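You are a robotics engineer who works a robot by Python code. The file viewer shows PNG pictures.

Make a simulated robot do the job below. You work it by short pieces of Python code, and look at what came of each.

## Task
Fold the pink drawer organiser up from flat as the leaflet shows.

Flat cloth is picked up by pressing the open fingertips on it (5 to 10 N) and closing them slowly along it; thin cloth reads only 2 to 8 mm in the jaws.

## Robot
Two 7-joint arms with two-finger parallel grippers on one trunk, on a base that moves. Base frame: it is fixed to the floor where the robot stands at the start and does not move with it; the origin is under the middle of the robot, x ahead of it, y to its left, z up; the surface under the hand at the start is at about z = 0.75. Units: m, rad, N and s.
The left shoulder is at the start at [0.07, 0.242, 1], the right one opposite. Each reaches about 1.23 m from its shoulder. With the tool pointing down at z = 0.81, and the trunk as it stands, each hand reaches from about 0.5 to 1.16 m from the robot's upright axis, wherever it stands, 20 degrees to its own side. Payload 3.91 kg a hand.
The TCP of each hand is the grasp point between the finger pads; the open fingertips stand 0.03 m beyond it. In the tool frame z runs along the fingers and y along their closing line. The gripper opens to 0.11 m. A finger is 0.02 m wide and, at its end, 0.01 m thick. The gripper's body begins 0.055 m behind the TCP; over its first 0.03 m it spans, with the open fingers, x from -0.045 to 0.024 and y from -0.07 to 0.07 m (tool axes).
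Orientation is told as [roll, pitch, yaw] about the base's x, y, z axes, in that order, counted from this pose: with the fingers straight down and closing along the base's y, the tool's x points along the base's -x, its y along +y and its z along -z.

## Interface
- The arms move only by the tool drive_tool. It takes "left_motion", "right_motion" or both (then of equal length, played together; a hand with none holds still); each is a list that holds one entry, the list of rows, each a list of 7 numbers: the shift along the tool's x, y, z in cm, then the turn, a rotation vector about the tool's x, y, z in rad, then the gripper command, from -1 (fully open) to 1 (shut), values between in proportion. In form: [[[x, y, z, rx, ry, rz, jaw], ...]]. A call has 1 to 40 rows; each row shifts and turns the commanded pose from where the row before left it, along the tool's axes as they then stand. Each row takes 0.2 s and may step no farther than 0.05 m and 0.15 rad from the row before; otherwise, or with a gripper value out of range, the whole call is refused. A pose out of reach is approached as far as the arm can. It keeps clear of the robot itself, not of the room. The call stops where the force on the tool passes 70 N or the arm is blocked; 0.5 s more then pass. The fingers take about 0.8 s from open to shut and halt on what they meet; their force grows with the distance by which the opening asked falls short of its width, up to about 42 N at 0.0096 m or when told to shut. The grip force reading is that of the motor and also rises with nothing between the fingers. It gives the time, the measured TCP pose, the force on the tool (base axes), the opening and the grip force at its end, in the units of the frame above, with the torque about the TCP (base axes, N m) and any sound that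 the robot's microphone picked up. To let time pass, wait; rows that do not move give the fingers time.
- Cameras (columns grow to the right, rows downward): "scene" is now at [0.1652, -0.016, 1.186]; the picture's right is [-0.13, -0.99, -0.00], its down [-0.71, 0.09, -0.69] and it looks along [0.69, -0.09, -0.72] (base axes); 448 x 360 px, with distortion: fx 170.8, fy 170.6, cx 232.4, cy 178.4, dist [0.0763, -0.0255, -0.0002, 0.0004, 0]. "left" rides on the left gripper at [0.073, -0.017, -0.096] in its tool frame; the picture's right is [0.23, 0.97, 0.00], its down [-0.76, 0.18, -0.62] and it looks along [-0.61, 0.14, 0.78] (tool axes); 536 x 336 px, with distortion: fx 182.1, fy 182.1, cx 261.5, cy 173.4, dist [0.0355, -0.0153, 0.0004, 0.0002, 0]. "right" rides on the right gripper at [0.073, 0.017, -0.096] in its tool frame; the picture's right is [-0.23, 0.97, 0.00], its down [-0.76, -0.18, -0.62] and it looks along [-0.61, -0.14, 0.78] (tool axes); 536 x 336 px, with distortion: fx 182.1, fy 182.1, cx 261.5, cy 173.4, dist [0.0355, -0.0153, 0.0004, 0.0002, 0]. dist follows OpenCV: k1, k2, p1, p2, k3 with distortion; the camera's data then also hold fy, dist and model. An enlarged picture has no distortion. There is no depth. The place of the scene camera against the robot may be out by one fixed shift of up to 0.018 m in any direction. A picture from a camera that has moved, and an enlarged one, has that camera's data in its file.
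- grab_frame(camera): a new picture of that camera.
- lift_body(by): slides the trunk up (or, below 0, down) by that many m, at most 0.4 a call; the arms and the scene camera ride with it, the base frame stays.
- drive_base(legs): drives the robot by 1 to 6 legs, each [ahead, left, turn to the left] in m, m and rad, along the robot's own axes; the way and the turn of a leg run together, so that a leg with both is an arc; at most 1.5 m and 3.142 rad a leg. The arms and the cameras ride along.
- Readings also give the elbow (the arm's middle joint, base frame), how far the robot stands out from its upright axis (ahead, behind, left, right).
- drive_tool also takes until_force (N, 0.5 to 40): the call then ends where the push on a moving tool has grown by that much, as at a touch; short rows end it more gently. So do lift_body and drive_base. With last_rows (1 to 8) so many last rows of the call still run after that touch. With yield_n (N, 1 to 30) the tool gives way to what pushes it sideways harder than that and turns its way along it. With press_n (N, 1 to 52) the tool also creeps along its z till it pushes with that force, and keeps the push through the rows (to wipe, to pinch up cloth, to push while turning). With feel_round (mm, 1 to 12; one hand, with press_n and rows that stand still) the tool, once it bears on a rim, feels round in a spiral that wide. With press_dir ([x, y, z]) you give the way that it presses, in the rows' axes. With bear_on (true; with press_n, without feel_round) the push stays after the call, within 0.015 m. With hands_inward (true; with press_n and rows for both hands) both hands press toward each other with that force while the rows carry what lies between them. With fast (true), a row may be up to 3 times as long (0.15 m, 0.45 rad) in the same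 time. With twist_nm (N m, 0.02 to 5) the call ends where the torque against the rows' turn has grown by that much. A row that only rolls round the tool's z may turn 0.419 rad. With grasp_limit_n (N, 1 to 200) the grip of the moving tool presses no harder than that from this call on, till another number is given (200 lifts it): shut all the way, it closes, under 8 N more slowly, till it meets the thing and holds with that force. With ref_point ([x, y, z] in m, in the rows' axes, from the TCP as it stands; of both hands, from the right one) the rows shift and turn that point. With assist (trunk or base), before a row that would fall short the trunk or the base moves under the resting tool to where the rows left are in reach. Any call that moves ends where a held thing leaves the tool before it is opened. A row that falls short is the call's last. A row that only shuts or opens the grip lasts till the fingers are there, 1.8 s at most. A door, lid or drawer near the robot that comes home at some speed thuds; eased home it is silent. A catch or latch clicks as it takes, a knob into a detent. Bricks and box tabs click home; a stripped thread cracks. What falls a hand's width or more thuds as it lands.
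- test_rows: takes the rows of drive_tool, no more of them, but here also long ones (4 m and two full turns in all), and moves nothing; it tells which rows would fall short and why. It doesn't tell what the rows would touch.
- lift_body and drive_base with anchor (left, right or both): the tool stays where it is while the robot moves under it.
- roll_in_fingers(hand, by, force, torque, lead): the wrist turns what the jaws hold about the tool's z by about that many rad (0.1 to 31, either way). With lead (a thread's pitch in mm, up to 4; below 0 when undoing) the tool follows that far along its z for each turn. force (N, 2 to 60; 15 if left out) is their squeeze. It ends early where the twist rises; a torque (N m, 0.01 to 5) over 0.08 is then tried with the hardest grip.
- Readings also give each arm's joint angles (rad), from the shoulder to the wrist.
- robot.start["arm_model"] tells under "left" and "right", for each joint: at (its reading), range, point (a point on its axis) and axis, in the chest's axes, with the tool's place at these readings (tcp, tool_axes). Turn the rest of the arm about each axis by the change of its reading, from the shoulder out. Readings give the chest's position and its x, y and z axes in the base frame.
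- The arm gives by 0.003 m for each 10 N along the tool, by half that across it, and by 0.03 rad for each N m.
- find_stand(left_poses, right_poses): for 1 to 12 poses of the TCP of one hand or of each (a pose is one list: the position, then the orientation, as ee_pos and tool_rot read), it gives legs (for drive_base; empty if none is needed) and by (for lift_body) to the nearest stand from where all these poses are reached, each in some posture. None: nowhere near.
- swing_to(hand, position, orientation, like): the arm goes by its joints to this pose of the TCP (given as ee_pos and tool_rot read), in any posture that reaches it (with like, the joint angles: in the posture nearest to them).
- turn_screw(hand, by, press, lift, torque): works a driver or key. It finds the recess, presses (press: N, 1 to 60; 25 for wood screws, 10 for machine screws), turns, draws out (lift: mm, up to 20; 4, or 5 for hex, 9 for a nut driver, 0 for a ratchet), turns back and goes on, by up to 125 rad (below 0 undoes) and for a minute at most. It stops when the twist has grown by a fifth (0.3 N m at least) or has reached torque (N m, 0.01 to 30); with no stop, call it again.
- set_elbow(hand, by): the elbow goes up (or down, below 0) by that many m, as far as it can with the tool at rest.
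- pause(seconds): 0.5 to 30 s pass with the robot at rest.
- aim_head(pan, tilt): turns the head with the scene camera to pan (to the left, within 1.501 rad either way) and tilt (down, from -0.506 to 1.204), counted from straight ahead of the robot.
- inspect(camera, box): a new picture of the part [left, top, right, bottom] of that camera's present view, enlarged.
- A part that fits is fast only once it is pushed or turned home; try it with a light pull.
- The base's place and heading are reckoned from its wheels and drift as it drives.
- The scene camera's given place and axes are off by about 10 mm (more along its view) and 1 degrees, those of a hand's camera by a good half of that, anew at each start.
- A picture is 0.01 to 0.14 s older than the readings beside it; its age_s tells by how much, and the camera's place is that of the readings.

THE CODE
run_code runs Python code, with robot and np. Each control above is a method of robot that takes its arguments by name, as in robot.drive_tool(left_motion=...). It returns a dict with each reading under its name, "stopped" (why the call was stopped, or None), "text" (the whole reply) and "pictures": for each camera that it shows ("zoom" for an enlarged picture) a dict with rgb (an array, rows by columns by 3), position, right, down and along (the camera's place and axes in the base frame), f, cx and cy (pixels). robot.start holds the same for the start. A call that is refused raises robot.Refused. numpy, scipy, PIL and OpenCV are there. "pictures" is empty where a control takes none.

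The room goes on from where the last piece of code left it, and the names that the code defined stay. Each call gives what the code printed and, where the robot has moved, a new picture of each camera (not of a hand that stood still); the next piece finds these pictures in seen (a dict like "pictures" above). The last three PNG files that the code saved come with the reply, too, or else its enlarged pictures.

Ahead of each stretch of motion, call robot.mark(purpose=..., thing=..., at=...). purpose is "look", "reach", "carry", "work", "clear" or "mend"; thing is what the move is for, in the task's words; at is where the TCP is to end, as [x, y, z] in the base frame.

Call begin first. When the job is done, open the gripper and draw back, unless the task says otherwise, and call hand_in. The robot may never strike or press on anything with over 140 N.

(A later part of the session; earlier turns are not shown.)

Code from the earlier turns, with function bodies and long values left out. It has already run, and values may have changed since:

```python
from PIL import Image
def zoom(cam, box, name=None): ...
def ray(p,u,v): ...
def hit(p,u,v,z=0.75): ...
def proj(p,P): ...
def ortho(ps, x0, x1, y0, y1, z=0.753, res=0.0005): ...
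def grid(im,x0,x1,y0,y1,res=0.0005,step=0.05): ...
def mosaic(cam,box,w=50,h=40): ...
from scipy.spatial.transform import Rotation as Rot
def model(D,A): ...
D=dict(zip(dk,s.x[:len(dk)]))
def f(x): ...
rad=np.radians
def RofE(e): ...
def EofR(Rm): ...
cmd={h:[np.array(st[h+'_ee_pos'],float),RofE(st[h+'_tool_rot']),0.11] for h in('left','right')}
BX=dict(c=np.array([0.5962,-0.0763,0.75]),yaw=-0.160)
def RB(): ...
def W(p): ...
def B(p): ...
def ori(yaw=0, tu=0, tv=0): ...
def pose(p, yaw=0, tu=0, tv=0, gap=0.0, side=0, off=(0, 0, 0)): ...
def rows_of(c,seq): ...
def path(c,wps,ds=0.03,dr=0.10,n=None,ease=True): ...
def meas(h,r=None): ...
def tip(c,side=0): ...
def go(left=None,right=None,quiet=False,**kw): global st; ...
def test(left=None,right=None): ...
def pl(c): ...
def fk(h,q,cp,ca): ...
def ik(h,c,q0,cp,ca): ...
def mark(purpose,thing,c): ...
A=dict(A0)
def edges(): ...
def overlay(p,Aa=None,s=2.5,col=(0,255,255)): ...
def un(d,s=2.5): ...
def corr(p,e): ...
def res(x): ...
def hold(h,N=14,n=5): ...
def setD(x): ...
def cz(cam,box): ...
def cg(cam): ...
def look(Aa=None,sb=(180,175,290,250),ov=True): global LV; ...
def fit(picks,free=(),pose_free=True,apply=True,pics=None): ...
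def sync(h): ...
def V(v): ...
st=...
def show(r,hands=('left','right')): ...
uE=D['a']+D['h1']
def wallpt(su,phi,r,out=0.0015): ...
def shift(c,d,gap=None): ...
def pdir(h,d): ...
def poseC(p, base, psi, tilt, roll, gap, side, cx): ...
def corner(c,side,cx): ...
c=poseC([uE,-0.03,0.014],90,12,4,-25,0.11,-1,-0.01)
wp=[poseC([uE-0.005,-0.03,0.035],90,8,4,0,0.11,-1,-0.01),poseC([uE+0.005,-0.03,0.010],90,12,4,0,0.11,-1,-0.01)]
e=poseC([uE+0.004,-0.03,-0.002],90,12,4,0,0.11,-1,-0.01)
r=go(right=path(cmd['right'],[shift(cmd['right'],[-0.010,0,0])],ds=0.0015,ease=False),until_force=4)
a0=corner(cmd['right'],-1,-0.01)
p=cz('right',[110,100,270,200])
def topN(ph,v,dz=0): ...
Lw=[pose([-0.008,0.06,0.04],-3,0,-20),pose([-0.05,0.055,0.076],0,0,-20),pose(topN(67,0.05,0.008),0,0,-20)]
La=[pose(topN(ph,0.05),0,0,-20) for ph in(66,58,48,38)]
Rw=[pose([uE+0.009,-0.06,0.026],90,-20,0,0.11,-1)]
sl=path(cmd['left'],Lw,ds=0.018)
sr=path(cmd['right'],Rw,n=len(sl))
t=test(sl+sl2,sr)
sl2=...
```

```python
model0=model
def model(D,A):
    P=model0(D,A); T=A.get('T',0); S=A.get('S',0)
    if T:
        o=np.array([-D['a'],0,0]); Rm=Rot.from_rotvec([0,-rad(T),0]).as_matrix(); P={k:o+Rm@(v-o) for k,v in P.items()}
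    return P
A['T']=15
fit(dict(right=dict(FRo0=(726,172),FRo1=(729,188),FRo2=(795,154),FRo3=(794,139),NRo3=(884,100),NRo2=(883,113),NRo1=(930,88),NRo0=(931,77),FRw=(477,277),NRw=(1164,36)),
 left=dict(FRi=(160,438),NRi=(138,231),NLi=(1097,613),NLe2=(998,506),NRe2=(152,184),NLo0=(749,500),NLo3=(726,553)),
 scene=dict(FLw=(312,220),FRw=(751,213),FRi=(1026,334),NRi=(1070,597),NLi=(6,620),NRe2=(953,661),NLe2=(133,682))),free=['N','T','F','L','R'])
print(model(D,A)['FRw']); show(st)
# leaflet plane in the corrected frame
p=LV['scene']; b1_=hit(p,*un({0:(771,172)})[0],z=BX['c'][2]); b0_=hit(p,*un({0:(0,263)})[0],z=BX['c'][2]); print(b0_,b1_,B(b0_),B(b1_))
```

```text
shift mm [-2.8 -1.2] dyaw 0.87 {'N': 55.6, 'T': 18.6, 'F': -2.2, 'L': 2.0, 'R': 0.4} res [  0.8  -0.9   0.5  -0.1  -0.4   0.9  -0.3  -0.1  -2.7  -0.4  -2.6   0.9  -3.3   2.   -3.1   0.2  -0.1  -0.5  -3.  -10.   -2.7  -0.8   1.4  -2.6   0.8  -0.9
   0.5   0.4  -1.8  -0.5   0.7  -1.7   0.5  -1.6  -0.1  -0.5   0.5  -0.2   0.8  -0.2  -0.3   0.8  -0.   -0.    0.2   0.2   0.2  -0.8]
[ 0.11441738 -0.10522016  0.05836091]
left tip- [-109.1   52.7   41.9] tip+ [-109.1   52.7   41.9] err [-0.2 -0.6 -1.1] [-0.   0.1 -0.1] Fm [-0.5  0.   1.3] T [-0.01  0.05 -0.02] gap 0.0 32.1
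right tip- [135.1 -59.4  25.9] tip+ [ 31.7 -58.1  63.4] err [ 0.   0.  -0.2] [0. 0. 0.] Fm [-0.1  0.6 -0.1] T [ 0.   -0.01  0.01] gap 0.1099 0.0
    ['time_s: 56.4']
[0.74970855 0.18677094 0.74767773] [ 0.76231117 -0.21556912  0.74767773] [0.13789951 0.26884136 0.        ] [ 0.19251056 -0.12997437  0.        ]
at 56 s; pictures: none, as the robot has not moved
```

```python
sync('right')
Rw=[pose([0.096,-0.06,0.014],90,-40,0,0.11,-1)]
Lw=[pose(topN(48,0.052)+[0.002,0,0],0,0,-20),pose(topN(58,0.052,0.004)+[0.002,0,0],0,0,-20),pose([-0.07,0.05,0.072],0,0,-20),pose([-0.02,0.05,0.055],0,0,-20),pose([0.0,0.05,0.032],0,0,-20)]
sr=path(cmd['right'],Rw,ds=0.012,dr=0.07); sl=path(cmd['left'],Lw,ds=0.011)
if 'every row' in test(right=sr)['text'] and 'every row' in test(left=sl)['text']:
    mark('reach','far long wall',Rw[-1]); go(right=sr); sync('right')
    mark('reach','floor of the organiser',Lw[-1]); go(left=sl); sync('left')
A.update(T=12,N=68,F=2,L=0,R=0); look()
```

```text
every row is in reach
every row is in reach
left tip- [-108.8   52.7   41.9] tip+ [-108.8   52.7   41.9] err [ 0.  -0.5 -1.1] [-0.   0.1 -0.1] F [-0.6  0.3  1.4] T [-0.    0.01  0.03] gap 0.0 32.6
right tip- [ 94.6 -61.1  14.6] tip+ [ 10.7 -60.5  85.6] err [-1.2 -0.7  0.7] [-0.3  0.3 -0.2] F [-0.9  0.6 -0.1] T [-0.02 -0.    0.  ] gap 0.1099 0.0
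    ['time_s: 58.1']
left tip- [-3.7 49.8 31.5] tip+ [-3.7 49.8 31.5] err [-3.5 -0.3 -0.5] [ 0.2  0.2 -0.2] F [ 0.2  1.  -0.2] T [-0.02 -0.    0.02] gap 0.0 33.0
right tip- [ 94.7 -61.4  14.4] tip+ [ 10.8 -60.8  85.4] err [ 0.1 -0.3 -0.2] [0. 0. 0.] F [-0.4  0.4 -0.3] T [-0.    0.04  0.01] gap 0.1099 0.1
    ['time_s: 61.4']
at 61 s; pictures: scene, right, left, a.png, b.png, c.png
```

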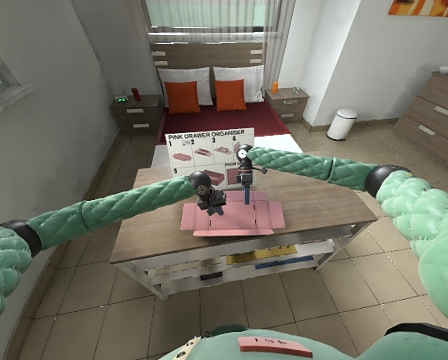

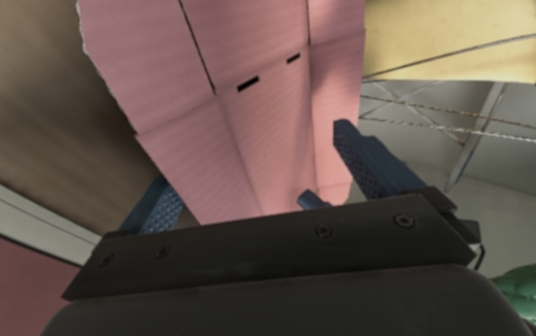

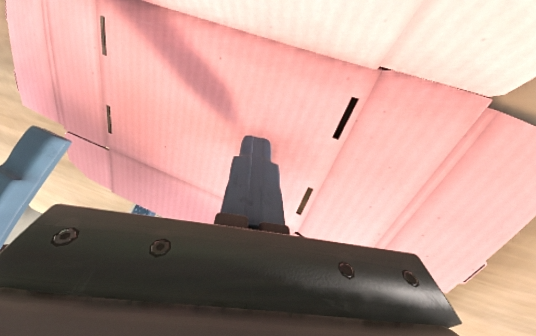

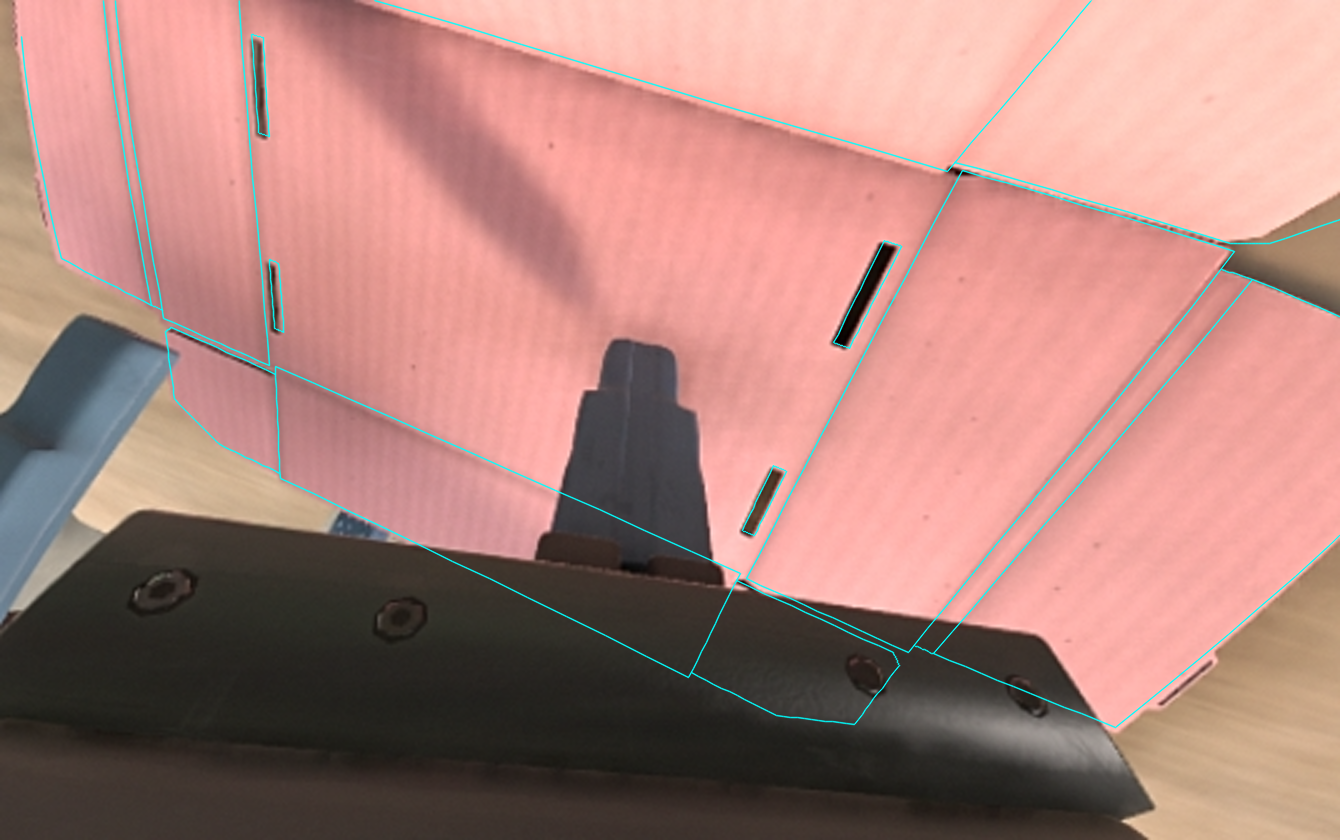

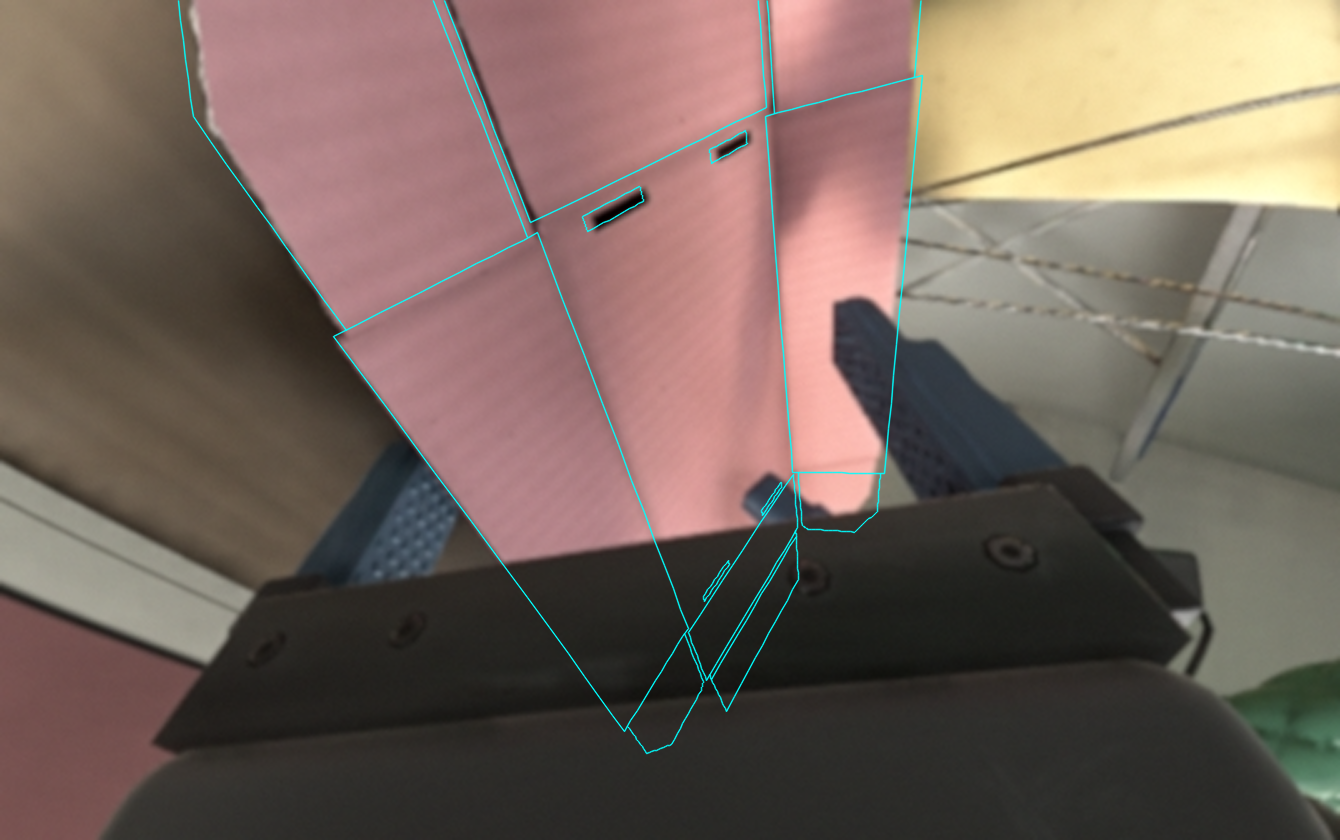

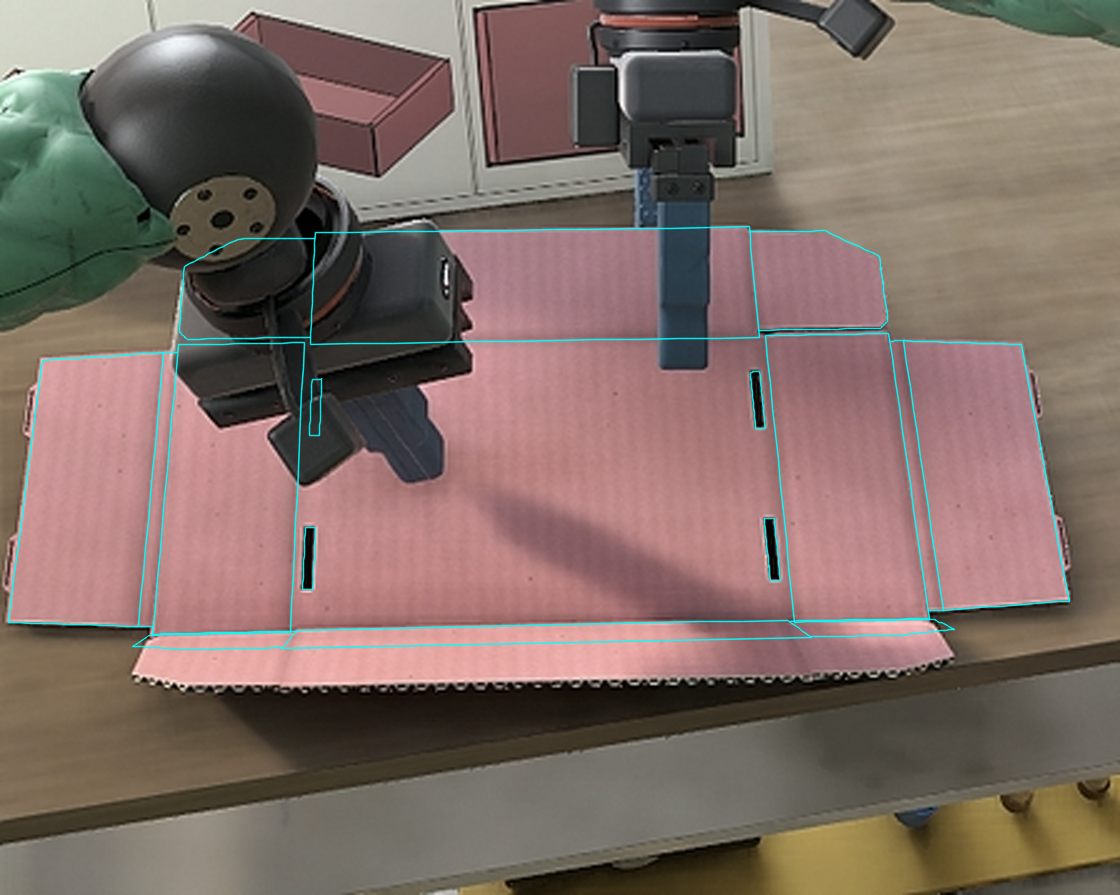

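```python
e=pose([-0.002,0.05,0.005],0,0,-20)
mark('work','floor of the organiser',e)
s_=path(cmd['left'],[pose([-0.003,0.05,0.02],0,0,-20),e],ds=0.004)
go(left=s_+[s_[-1]]*2,until_force=14)
hold('left',25,4)
A.update(T=0,N=53,F=35); look()
```

```text
left tip- [ 1.6 49.9 11.9] tip+ [ 1.6 49.9 11.9] err [0. 0. 0.] [0. 0. 0.] F [-2.1  0.3  4.9] T [0.03 0.06 0.01] gap 0.0 32.4
right tip- [ 96.  -64.4  12.2] tip+ [ 12.7 -63.   83.8] err [ 1.9 -2.9 -2.3] [-0.2  0.5 -0.3] F [ 2.1 -1.1 -2.9] T [-0.07  0.01 -0.09] gap 0.1099 0.4
    ['time_s: 63.7', "stopped in row 9 (left hand): the force on the tool changed by as much as was asked; the commanded pose now lies on the row's line, as far along as the tool got"]
left tip- [ 1.  49.6  6.3] tip+ [ 1.  49.6  6.3] err [0. 0. 0.] [0. 0. 0.] Fm [-2.8  1.  13.6] T [-0.02  0.06 -0.01] gap 0.0 32.4
right tip- [ 94.9 -61.7  10.9] tip+ [ 11.7 -60.3  82.8] err [ 0.9 -0.2 -3.5] [-0.2  0.7 -0.3] Fm [ 1.6 -1.  -4.5] T [-0.03  0.17 -0.01] gap 0.1099 0.1
    ['time_s: 64.7']
at 65 s; pictures: scene, left, a.png, b.png, c.png
```

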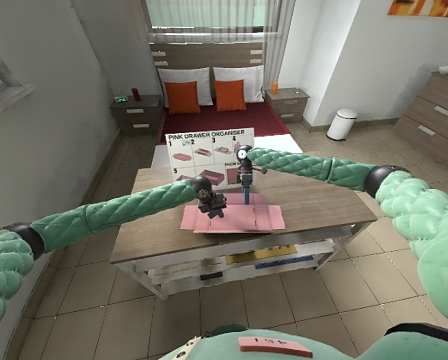

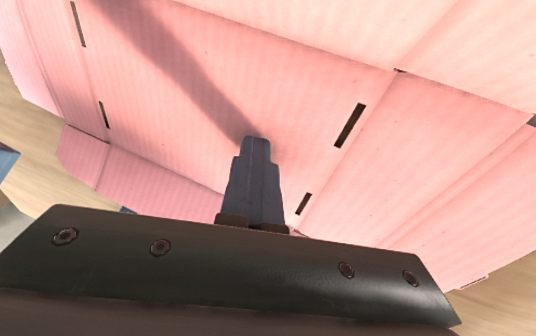

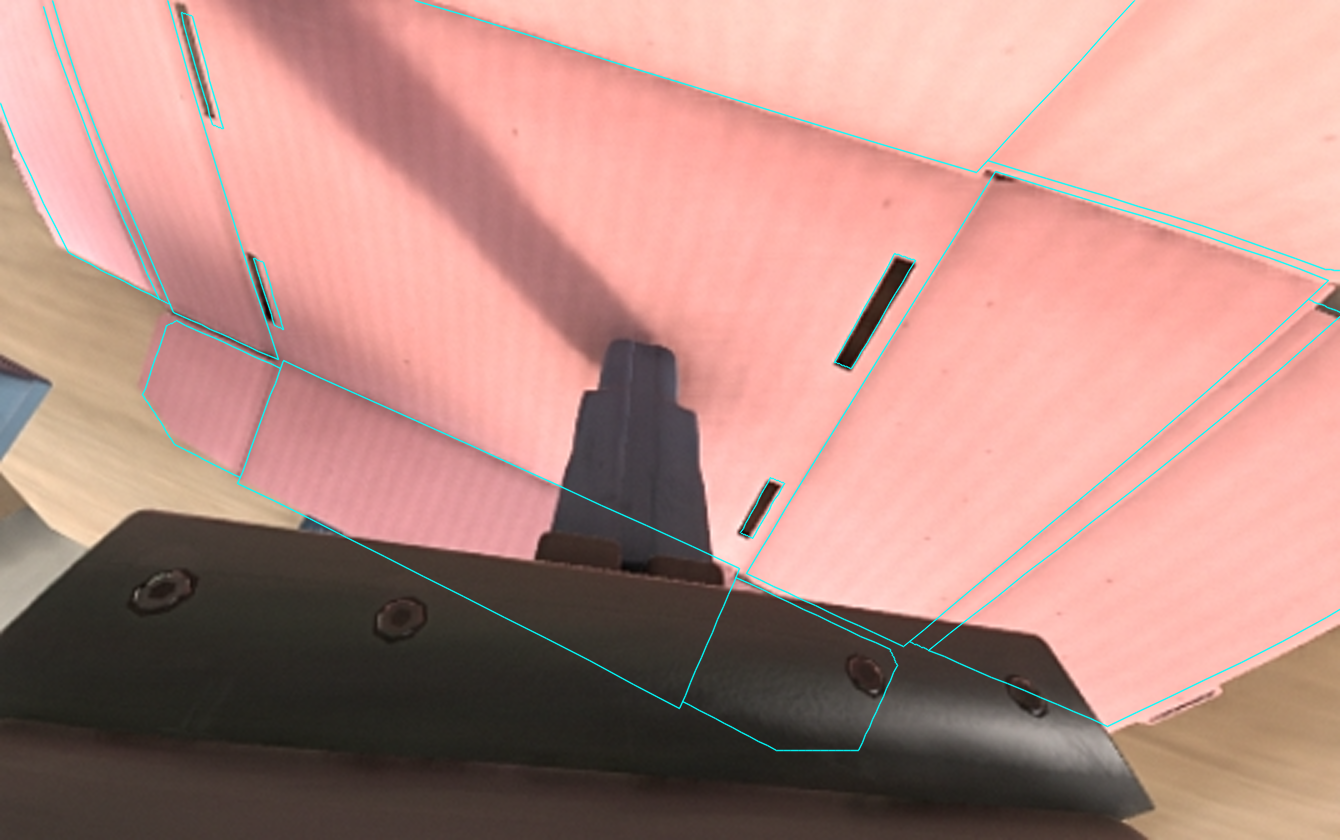

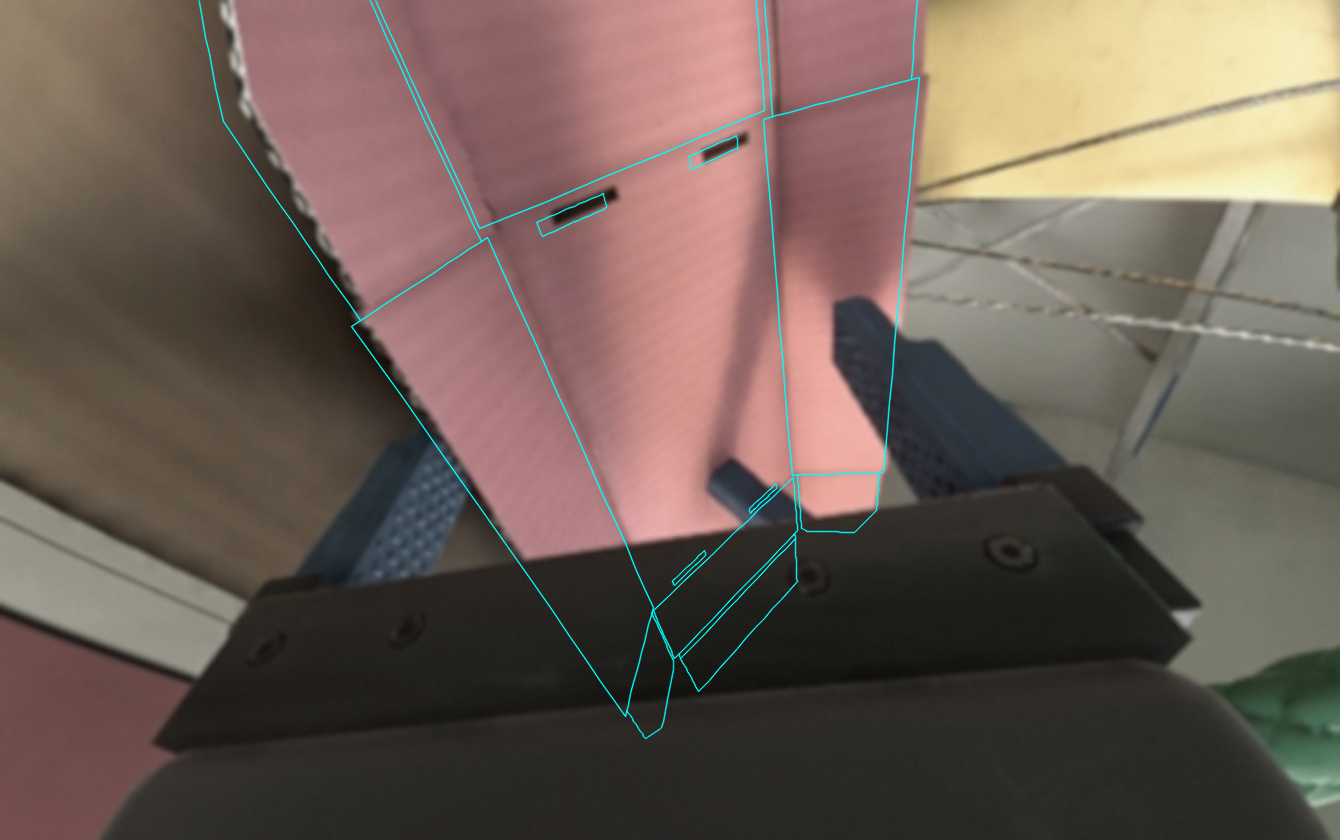

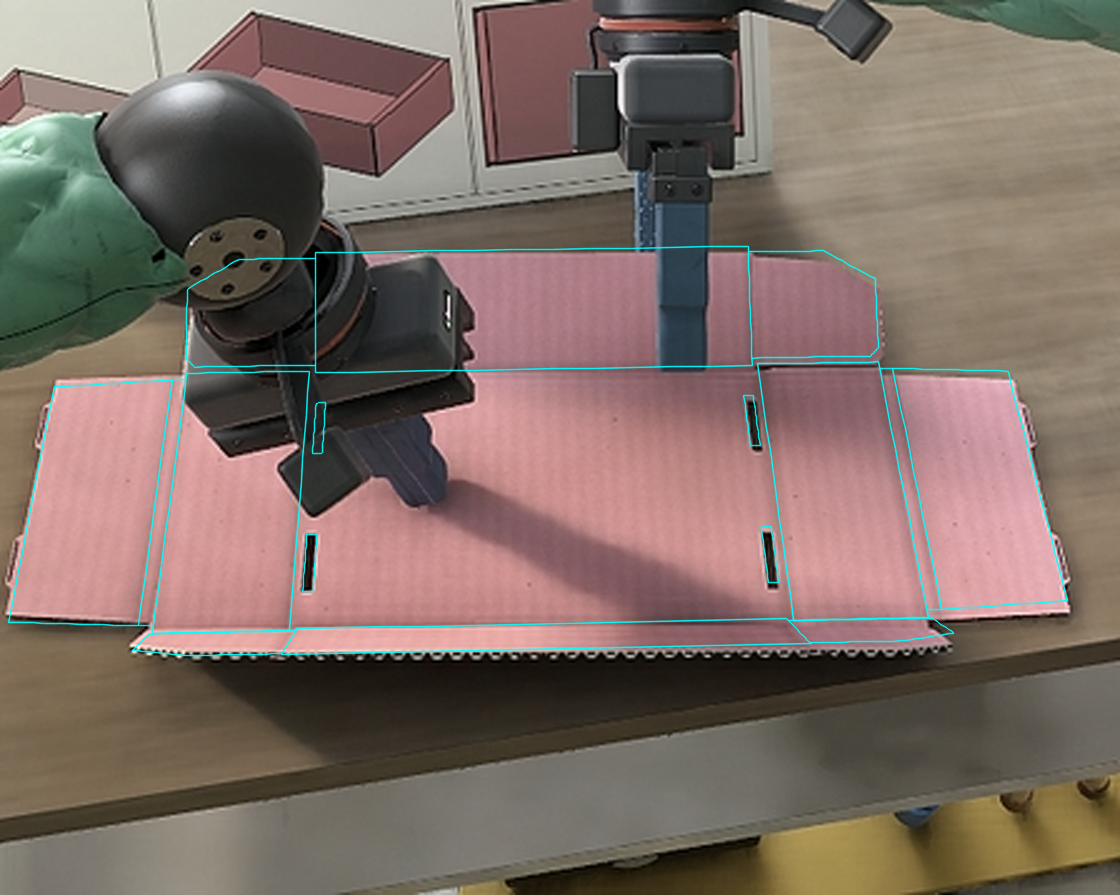

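```python
fit(dict(scene=dict(NLi=(5,612),FLi=(54,379),NRi=(1070,611),FRi=(1015,379),NLw=(285,652),NRw=(808,651),FRw=(751,252))),free=['N','F'])
def ramp(su,ph,th,s_): return wallpt(su,ph,D['h1'])+s_*np.array([-su*np.sin(rad(th)),0,-np.cos(rad(th))])
arc=[pose(V(-0.06)+ramp(1,ph,th,s_),90,-th,0,0.11,-1) for ph,th,s_ in((48,35,0.021),(62,24,0.017),(76,13,0.014))]+[pose(V(-0.06)+wallpt(1,ph,0.044),90,-th,0,0.11,-1) for ph,th in((90,8),(104,5))]
mark('work','far long wall',arc[-1])
hold('left',26,6)
s_=path(cmd['right'],arc,ds=0.007); go(right=s_+[s_[-1]]*3); 
wp=[pose(V(-0.06)+wallpt(1,88,0.05),90,-3,0,0.11,-1),pose([0.074,-0.062,0.07],90,0,0,0.11,-1),pose([-0.10,-0.07,0.064],90,5,0,0.11,1),pose([-0.112,-0.07,0.05],90,8,0,0.11,1)]
mark('reach','near long wall',wp[-1]); go(right=path(cmd['right'],wp,ds=0.015)); sync('right')
A['F']=70; look()
```

```text
shift mm [-0.5 -0.7] dyaw -1.08 {'N': 53.1, 'F': 29.6} res [ 1.   0.3  1.4  0.2 -0.4 -0.2 -0.4 -0.1 -1.8  0.1  0.  -0.1  0.3  0.2]
left tip- [ 0.5 50.4  5.9] tip+ [ 0.5 50.4  5.9] err [0. 0. 0.] [0. 0. 0.] Fm [-2.8  1.1 24.9] T [-0.04  0.1  -0.01] gap 0.0 32.7
right tip- [ 96.5 -58.9  11.2] tip+ [ 13.3 -59.4  83. ] err [ 1.  -0.1 -3.2] [-0.1  0.6 -0.2] Fm [ 1.3 -1.1 -4.4] T [-0.03  0.1  -0.03] gap 0.1099 0.2
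    ['time_s: 66.3']
left tip- [ 0.3 50.2  5.9] tip+ [ 0.3 50.2  5.9] err [-0.2 -0.2  0. ] [ 0.  -0.  -0.1] Fm [-3.5  0.6 24.2] T [-0.03  0.08 -0.05] gap 0.0 32.9
right tip- [ 57.6 -59.9  44.6] tip+ [-51.9 -59.8  53.7] err [ 0.6  0.  -2.2] [ 0.2 -0.3 -0.1] Fm [ 4.5  0.  -0.3] T [-0.06 -0.17  0.01] gap 0.1099 0.3
    ['time_s: 69.4']
left tip- [ 0.3 50.1  5.8] tip+ [ 0.3 50.1  5.8] err [-0.2 -0.3 -0.1] [ 0.  -0.  -0.1] F [-3.4  0.5 26.8] T [-0.    0.1  -0.03] gap 0.0 32.3
right tip- [ -5.2 -70.5  64.1] tip+ [-114.2  -70.2   49.7] err [-1.9 -0.5 -0.7] [ 0.3  0.5 -0.1] F [-0.5 -0.5  0.1] T [0.   0.04 0.  ] gap 0.1099 0.1
    ['time_s: 71.7']
at 72 s; pictures: scene, right, a.png, b.png, c.png
```

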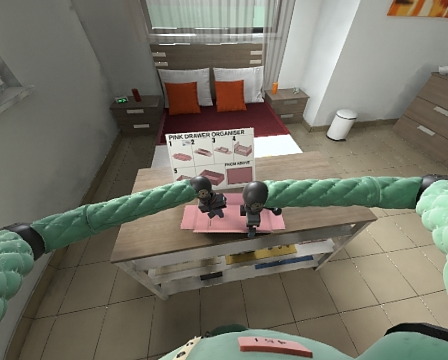

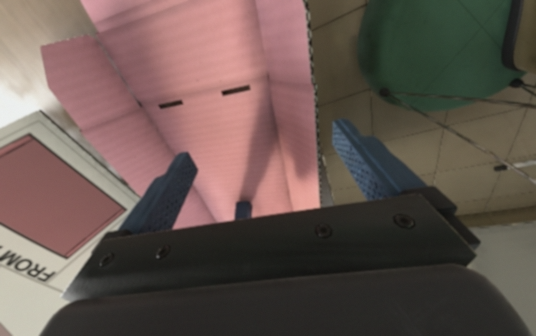

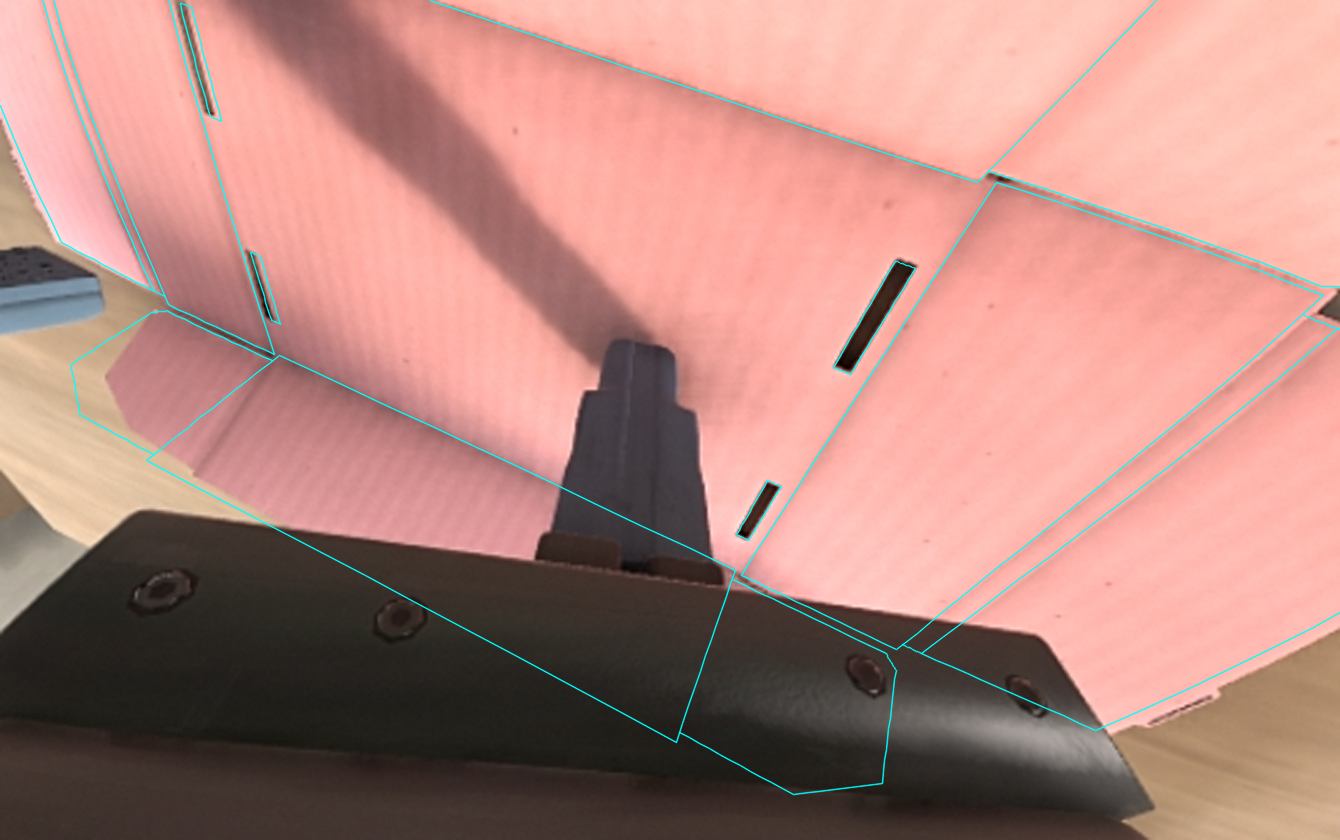

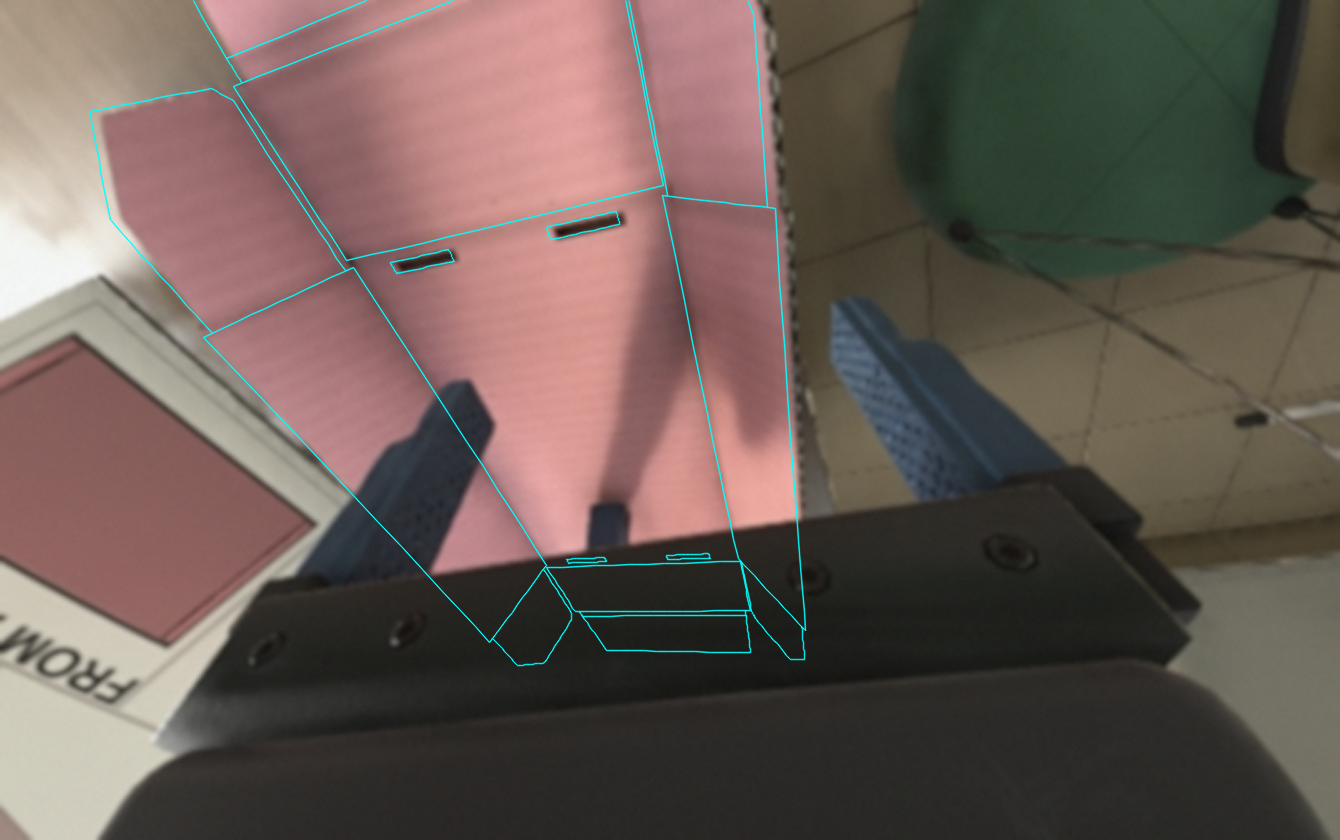

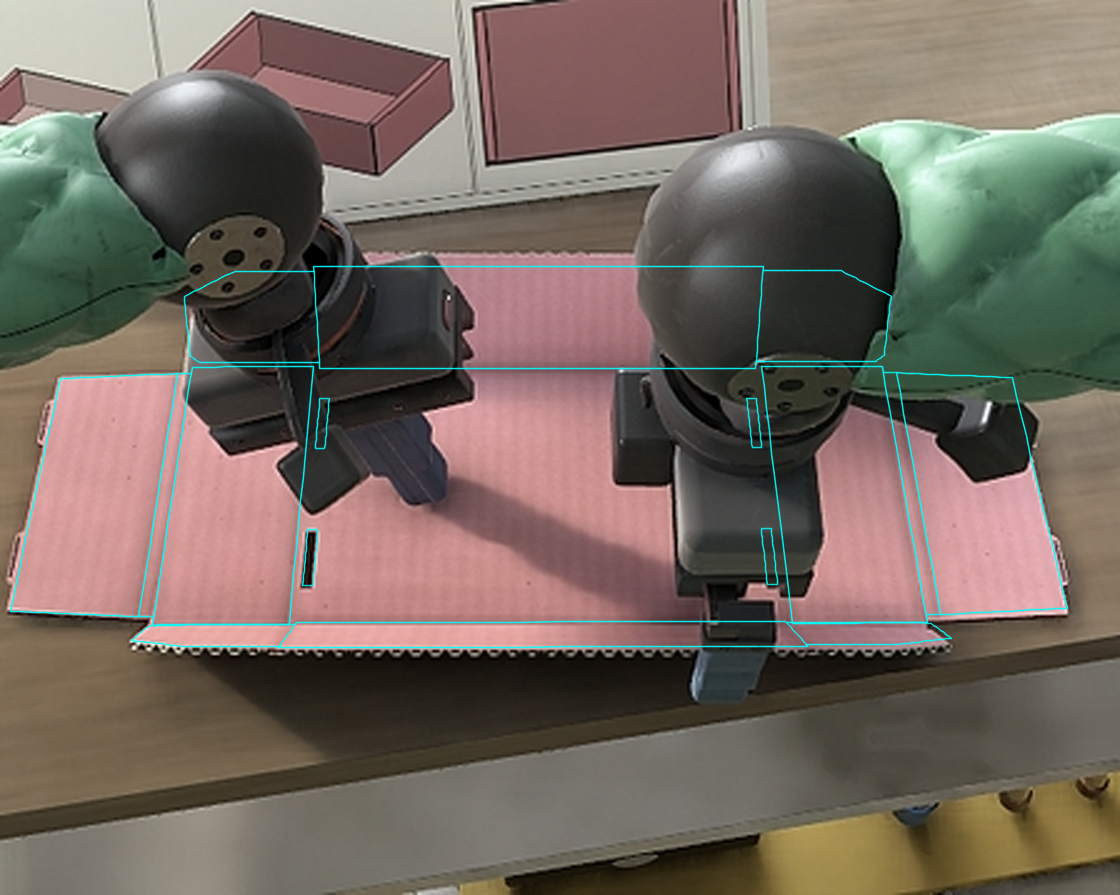

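```python
fit(dict(left=dict(FRe2=(105,377),FRw=(193,473),FRe1=(130,428)),right=dict(FRe2=(99,117),FRe1=(122,220))),free=['F'],pose_free=False)
```

```text
shift mm [-0.  0.] dyaw -0.0 {'F': 52.2} res [ 0.8  0.6  0.   0.1 -0.9  1.  -3.   0.7 -5.   0.3]
at 72 s; pictures: none, as the robot has not moved
```

```python
g=0.045
arc=[pose([-0.108,-0.068,0.04],90,8,0,0.11,1),pose(V(-0.065)+ramp(-1,64,8,0.013),90,8,0,0.085,1),pose(V(-0.065)+ramp(-1,78,7,0.012),90,7,0,0.06,1)]+[pose(V(-0.065)+wallpt(-1,ph,0.046),90,tu,0,g,1) for ph,tu in((92,6),(110,5),(128,4),(143,3),(159,2))]
mark('work','near long wall',arc[-1])
s_=path(cmd['right'],arc,ds=0.006); r=go(right=s_+[s_[-1]]*3,until_force=14)
A['N']=155; look(); im1=overlay(LV['right'],s=1.5); im2=overlay(LV['left'],s=1.5)
wp=[pose(V(-0.065)+wallpt(-1,ph,r_),90,2,0,g,1) for ph,r_ in((135,0.046),(110,0.047),(88,0.05))]+[pose([-0.074,-0.065,0.071],90,0,0,g,1),pose([0.095,-0.065,0.066],90,-4,0,g,-1),pose([0.111,-0.065,0.046],90,-8,0,g,-1)]
mark('reach','far long wall',wp[-1]); go(right=path(cmd['right'],wp,ds=0.014)); sync('right')
A['N']=78; look(); Image.fromarray(np.vstack([im1,im2])).save('a.png')
```

```text
left tip- [ 0.7 50.4  5.8] tip+ [ 0.7 50.4  5.8] err [ 0.2  0.  -0.1] [0.  0.1 0.1] F [-3.7  0.6 25.2] T [-0.05  0.13  0.05] gap 0.0 32.5
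right tip- [ 13.7 -65.4  39.3] tip+ [-30.3 -65.7  37.8] err [0. 0. 0.] [0. 0. 0.] F [-4.7 -0.5  2.9] T [-0.02  0.18  0.  ] gap 0.044 2.0
    ['time_s: 75.5', "stopped in row 15 (right hand): the force on the tool changed by as much as was asked; the commanded pose now lies on the row's line, as far along as the tool got"]
left tip- [ 0.8 50.3  5.8] tip+ [ 0.8 50.3  5.8] err [ 0.3 -0.1 -0.1] [ 0.   0.1 -0. ] F [-3.6  1.  26. ] T [-0.06  0.1  -0.04] gap 0.0 32.0
right tip- [111.4 -66.9  45.2] tip+ [ 68.1 -66.7  50.9] err [ 0.8 -1.9 -1. ] [ 0.2 -0.5 -0.4] F [ 0.  -0.2  0.3] T [-0.04 -0.02 -0.01] gap 0.0437 0.1
    ['time_s: 79.3']
at 79 s; pictures: scene, right, b.png, c.png, a.png
```

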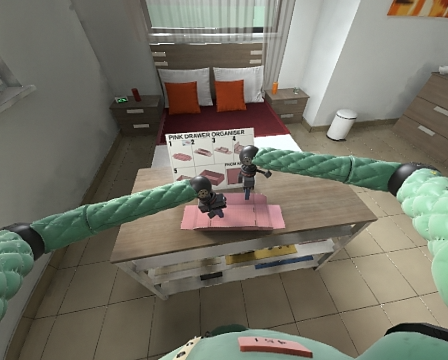

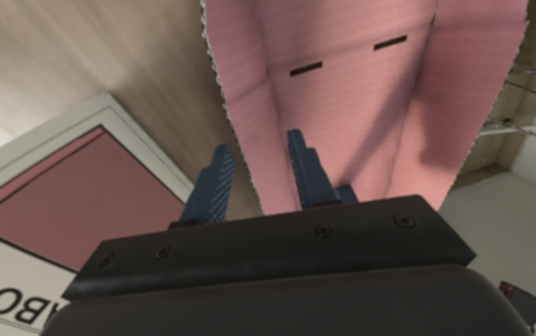

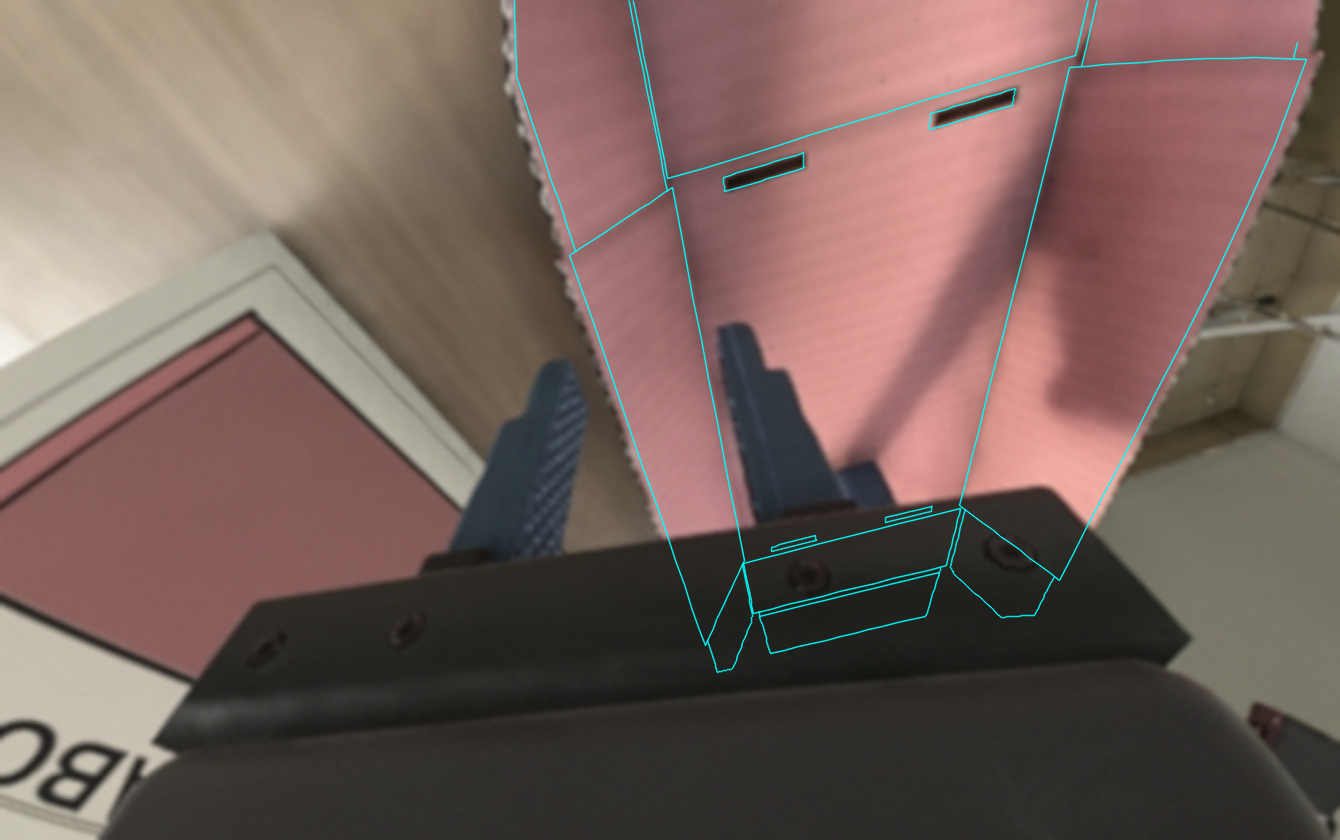

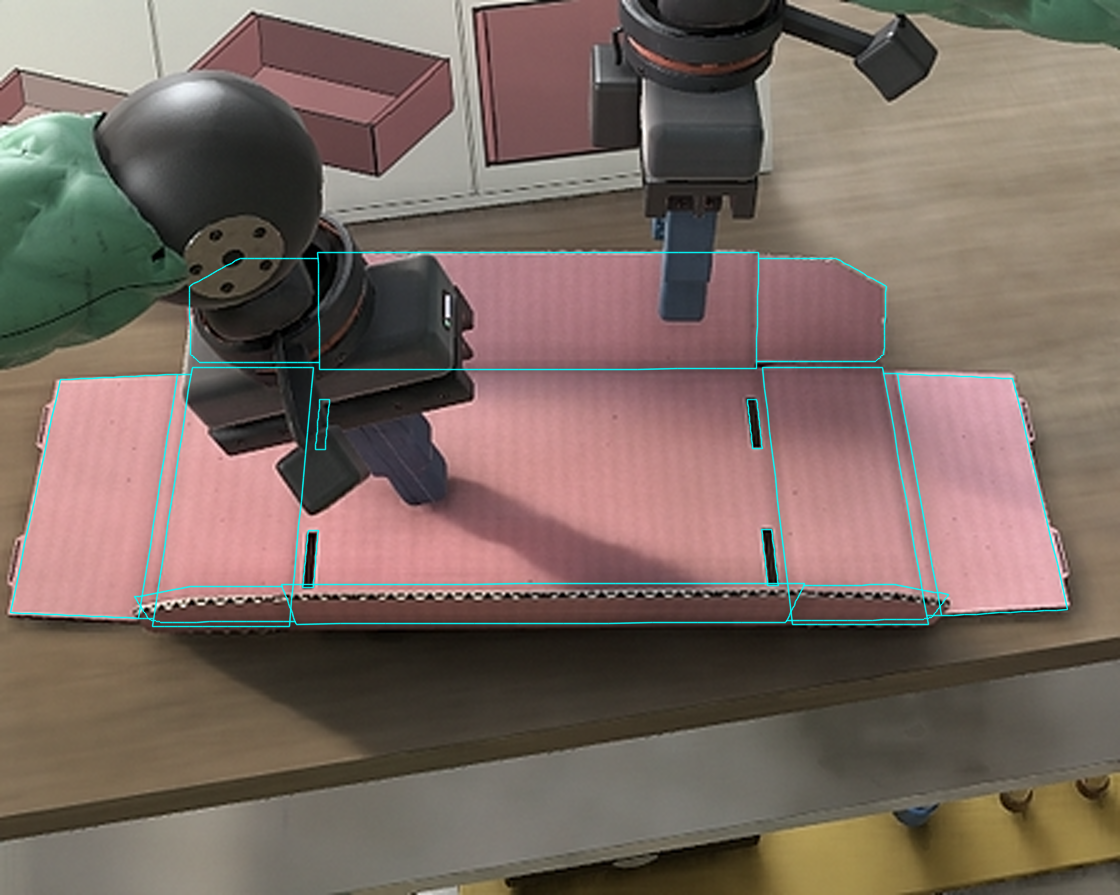

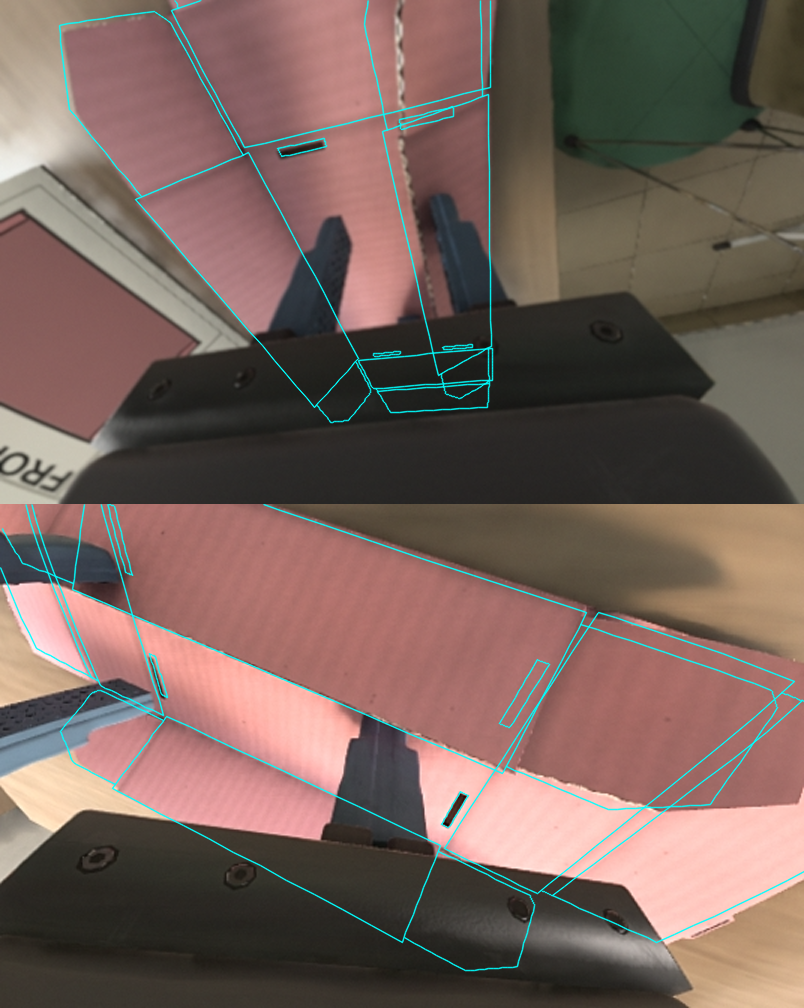

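```python
A['N']=73
arc=[pose([0.108,-0.065,0.04],90,-8,0,g,-1),pose(V(-0.065)+ramp(1,64,8,0.013),90,-8,0,g,-1),pose(V(-0.065)+ramp(1,78,7,0.012),90,-7,0,g,-1)]+[pose(V(-0.065)+wallpt(1,ph,0.046),90,-tu,0,g,-1) for ph,tu in((92,6),(110,5),(126,4),(141,3))]
mark('work','far long wall',arc[-1])
s_=path(cmd['right'],arc,ds=0.006); r=go(right=s_+[s_[-1]]*3,until_force=11)
A['F']=138; look(); im1=overlay(LV['right'],s=1.5); im2=overlay(LV['left'],s=1.5)
wp=[pose(V(-0.065)+wallpt(1,ph,r_),90,-2,0,g,-1) for ph,r_ in((120,0.046),(98,0.047),(80,0.051))]+[pose([0.088,-0.075,0.069],90,0,0,g,-1),pose([0.095,-0.12,0.069],90,0,0,0.015),pose([0.108,-0.15,0.06],90,0,0,0.0)]
mark('reach','far right ear',wp[-1]); go(right=path(cmd['right'],wp,ds=0.014)); sync('right')
A['F']=72; look(); Image.fromarray(np.vstack([im1,im2])).save('a.png')
```

```text
left tip- [ 0.8 50.3  5.8] tip+ [ 0.8 50.3  5.8] err [ 0.3 -0.1 -0.1] [-0.1 -0.1 -0.2] Fm [-2.6  1.2 26.6] T [-0.03  0.08 -0.01] gap 0.0 32.4
right tip- [ 33.3 -65.   35.3] tip+ [-10.9 -64.8  36.9] err [1.9 0.2 1.4] [-0.3 -0.9 -0.2] Fm [ 5.8 -1.6  6.4] T [-0.07 -0.25  0.01] gap 0.0443 2.5
    ['time_s: 84.0']
left tip- [ 1.  50.3  5.9] tip+ [ 1.  50.3  5.9] err [ 0.4 -0.1  0. ] [ 0.  -0.2 -0.1] F [-2.5  0.8 26. ] T [-0.05  0.08 -0.01] gap 0.0 32.2
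right tip- [ 108.2 -148.6   59.1] tip+ [ 108.2 -148.6   59.1] err [ 0.1  1.3 -0.9] [ 0.1 -0.2  0.1] F [ 0.7 -0.1  0.7] T [-0.02  0.02  0.01] gap 0.0 32.4
    ['time_s: 87.1']
at 87 s; pictures: scene, right, b.png, c.png, a.png
```

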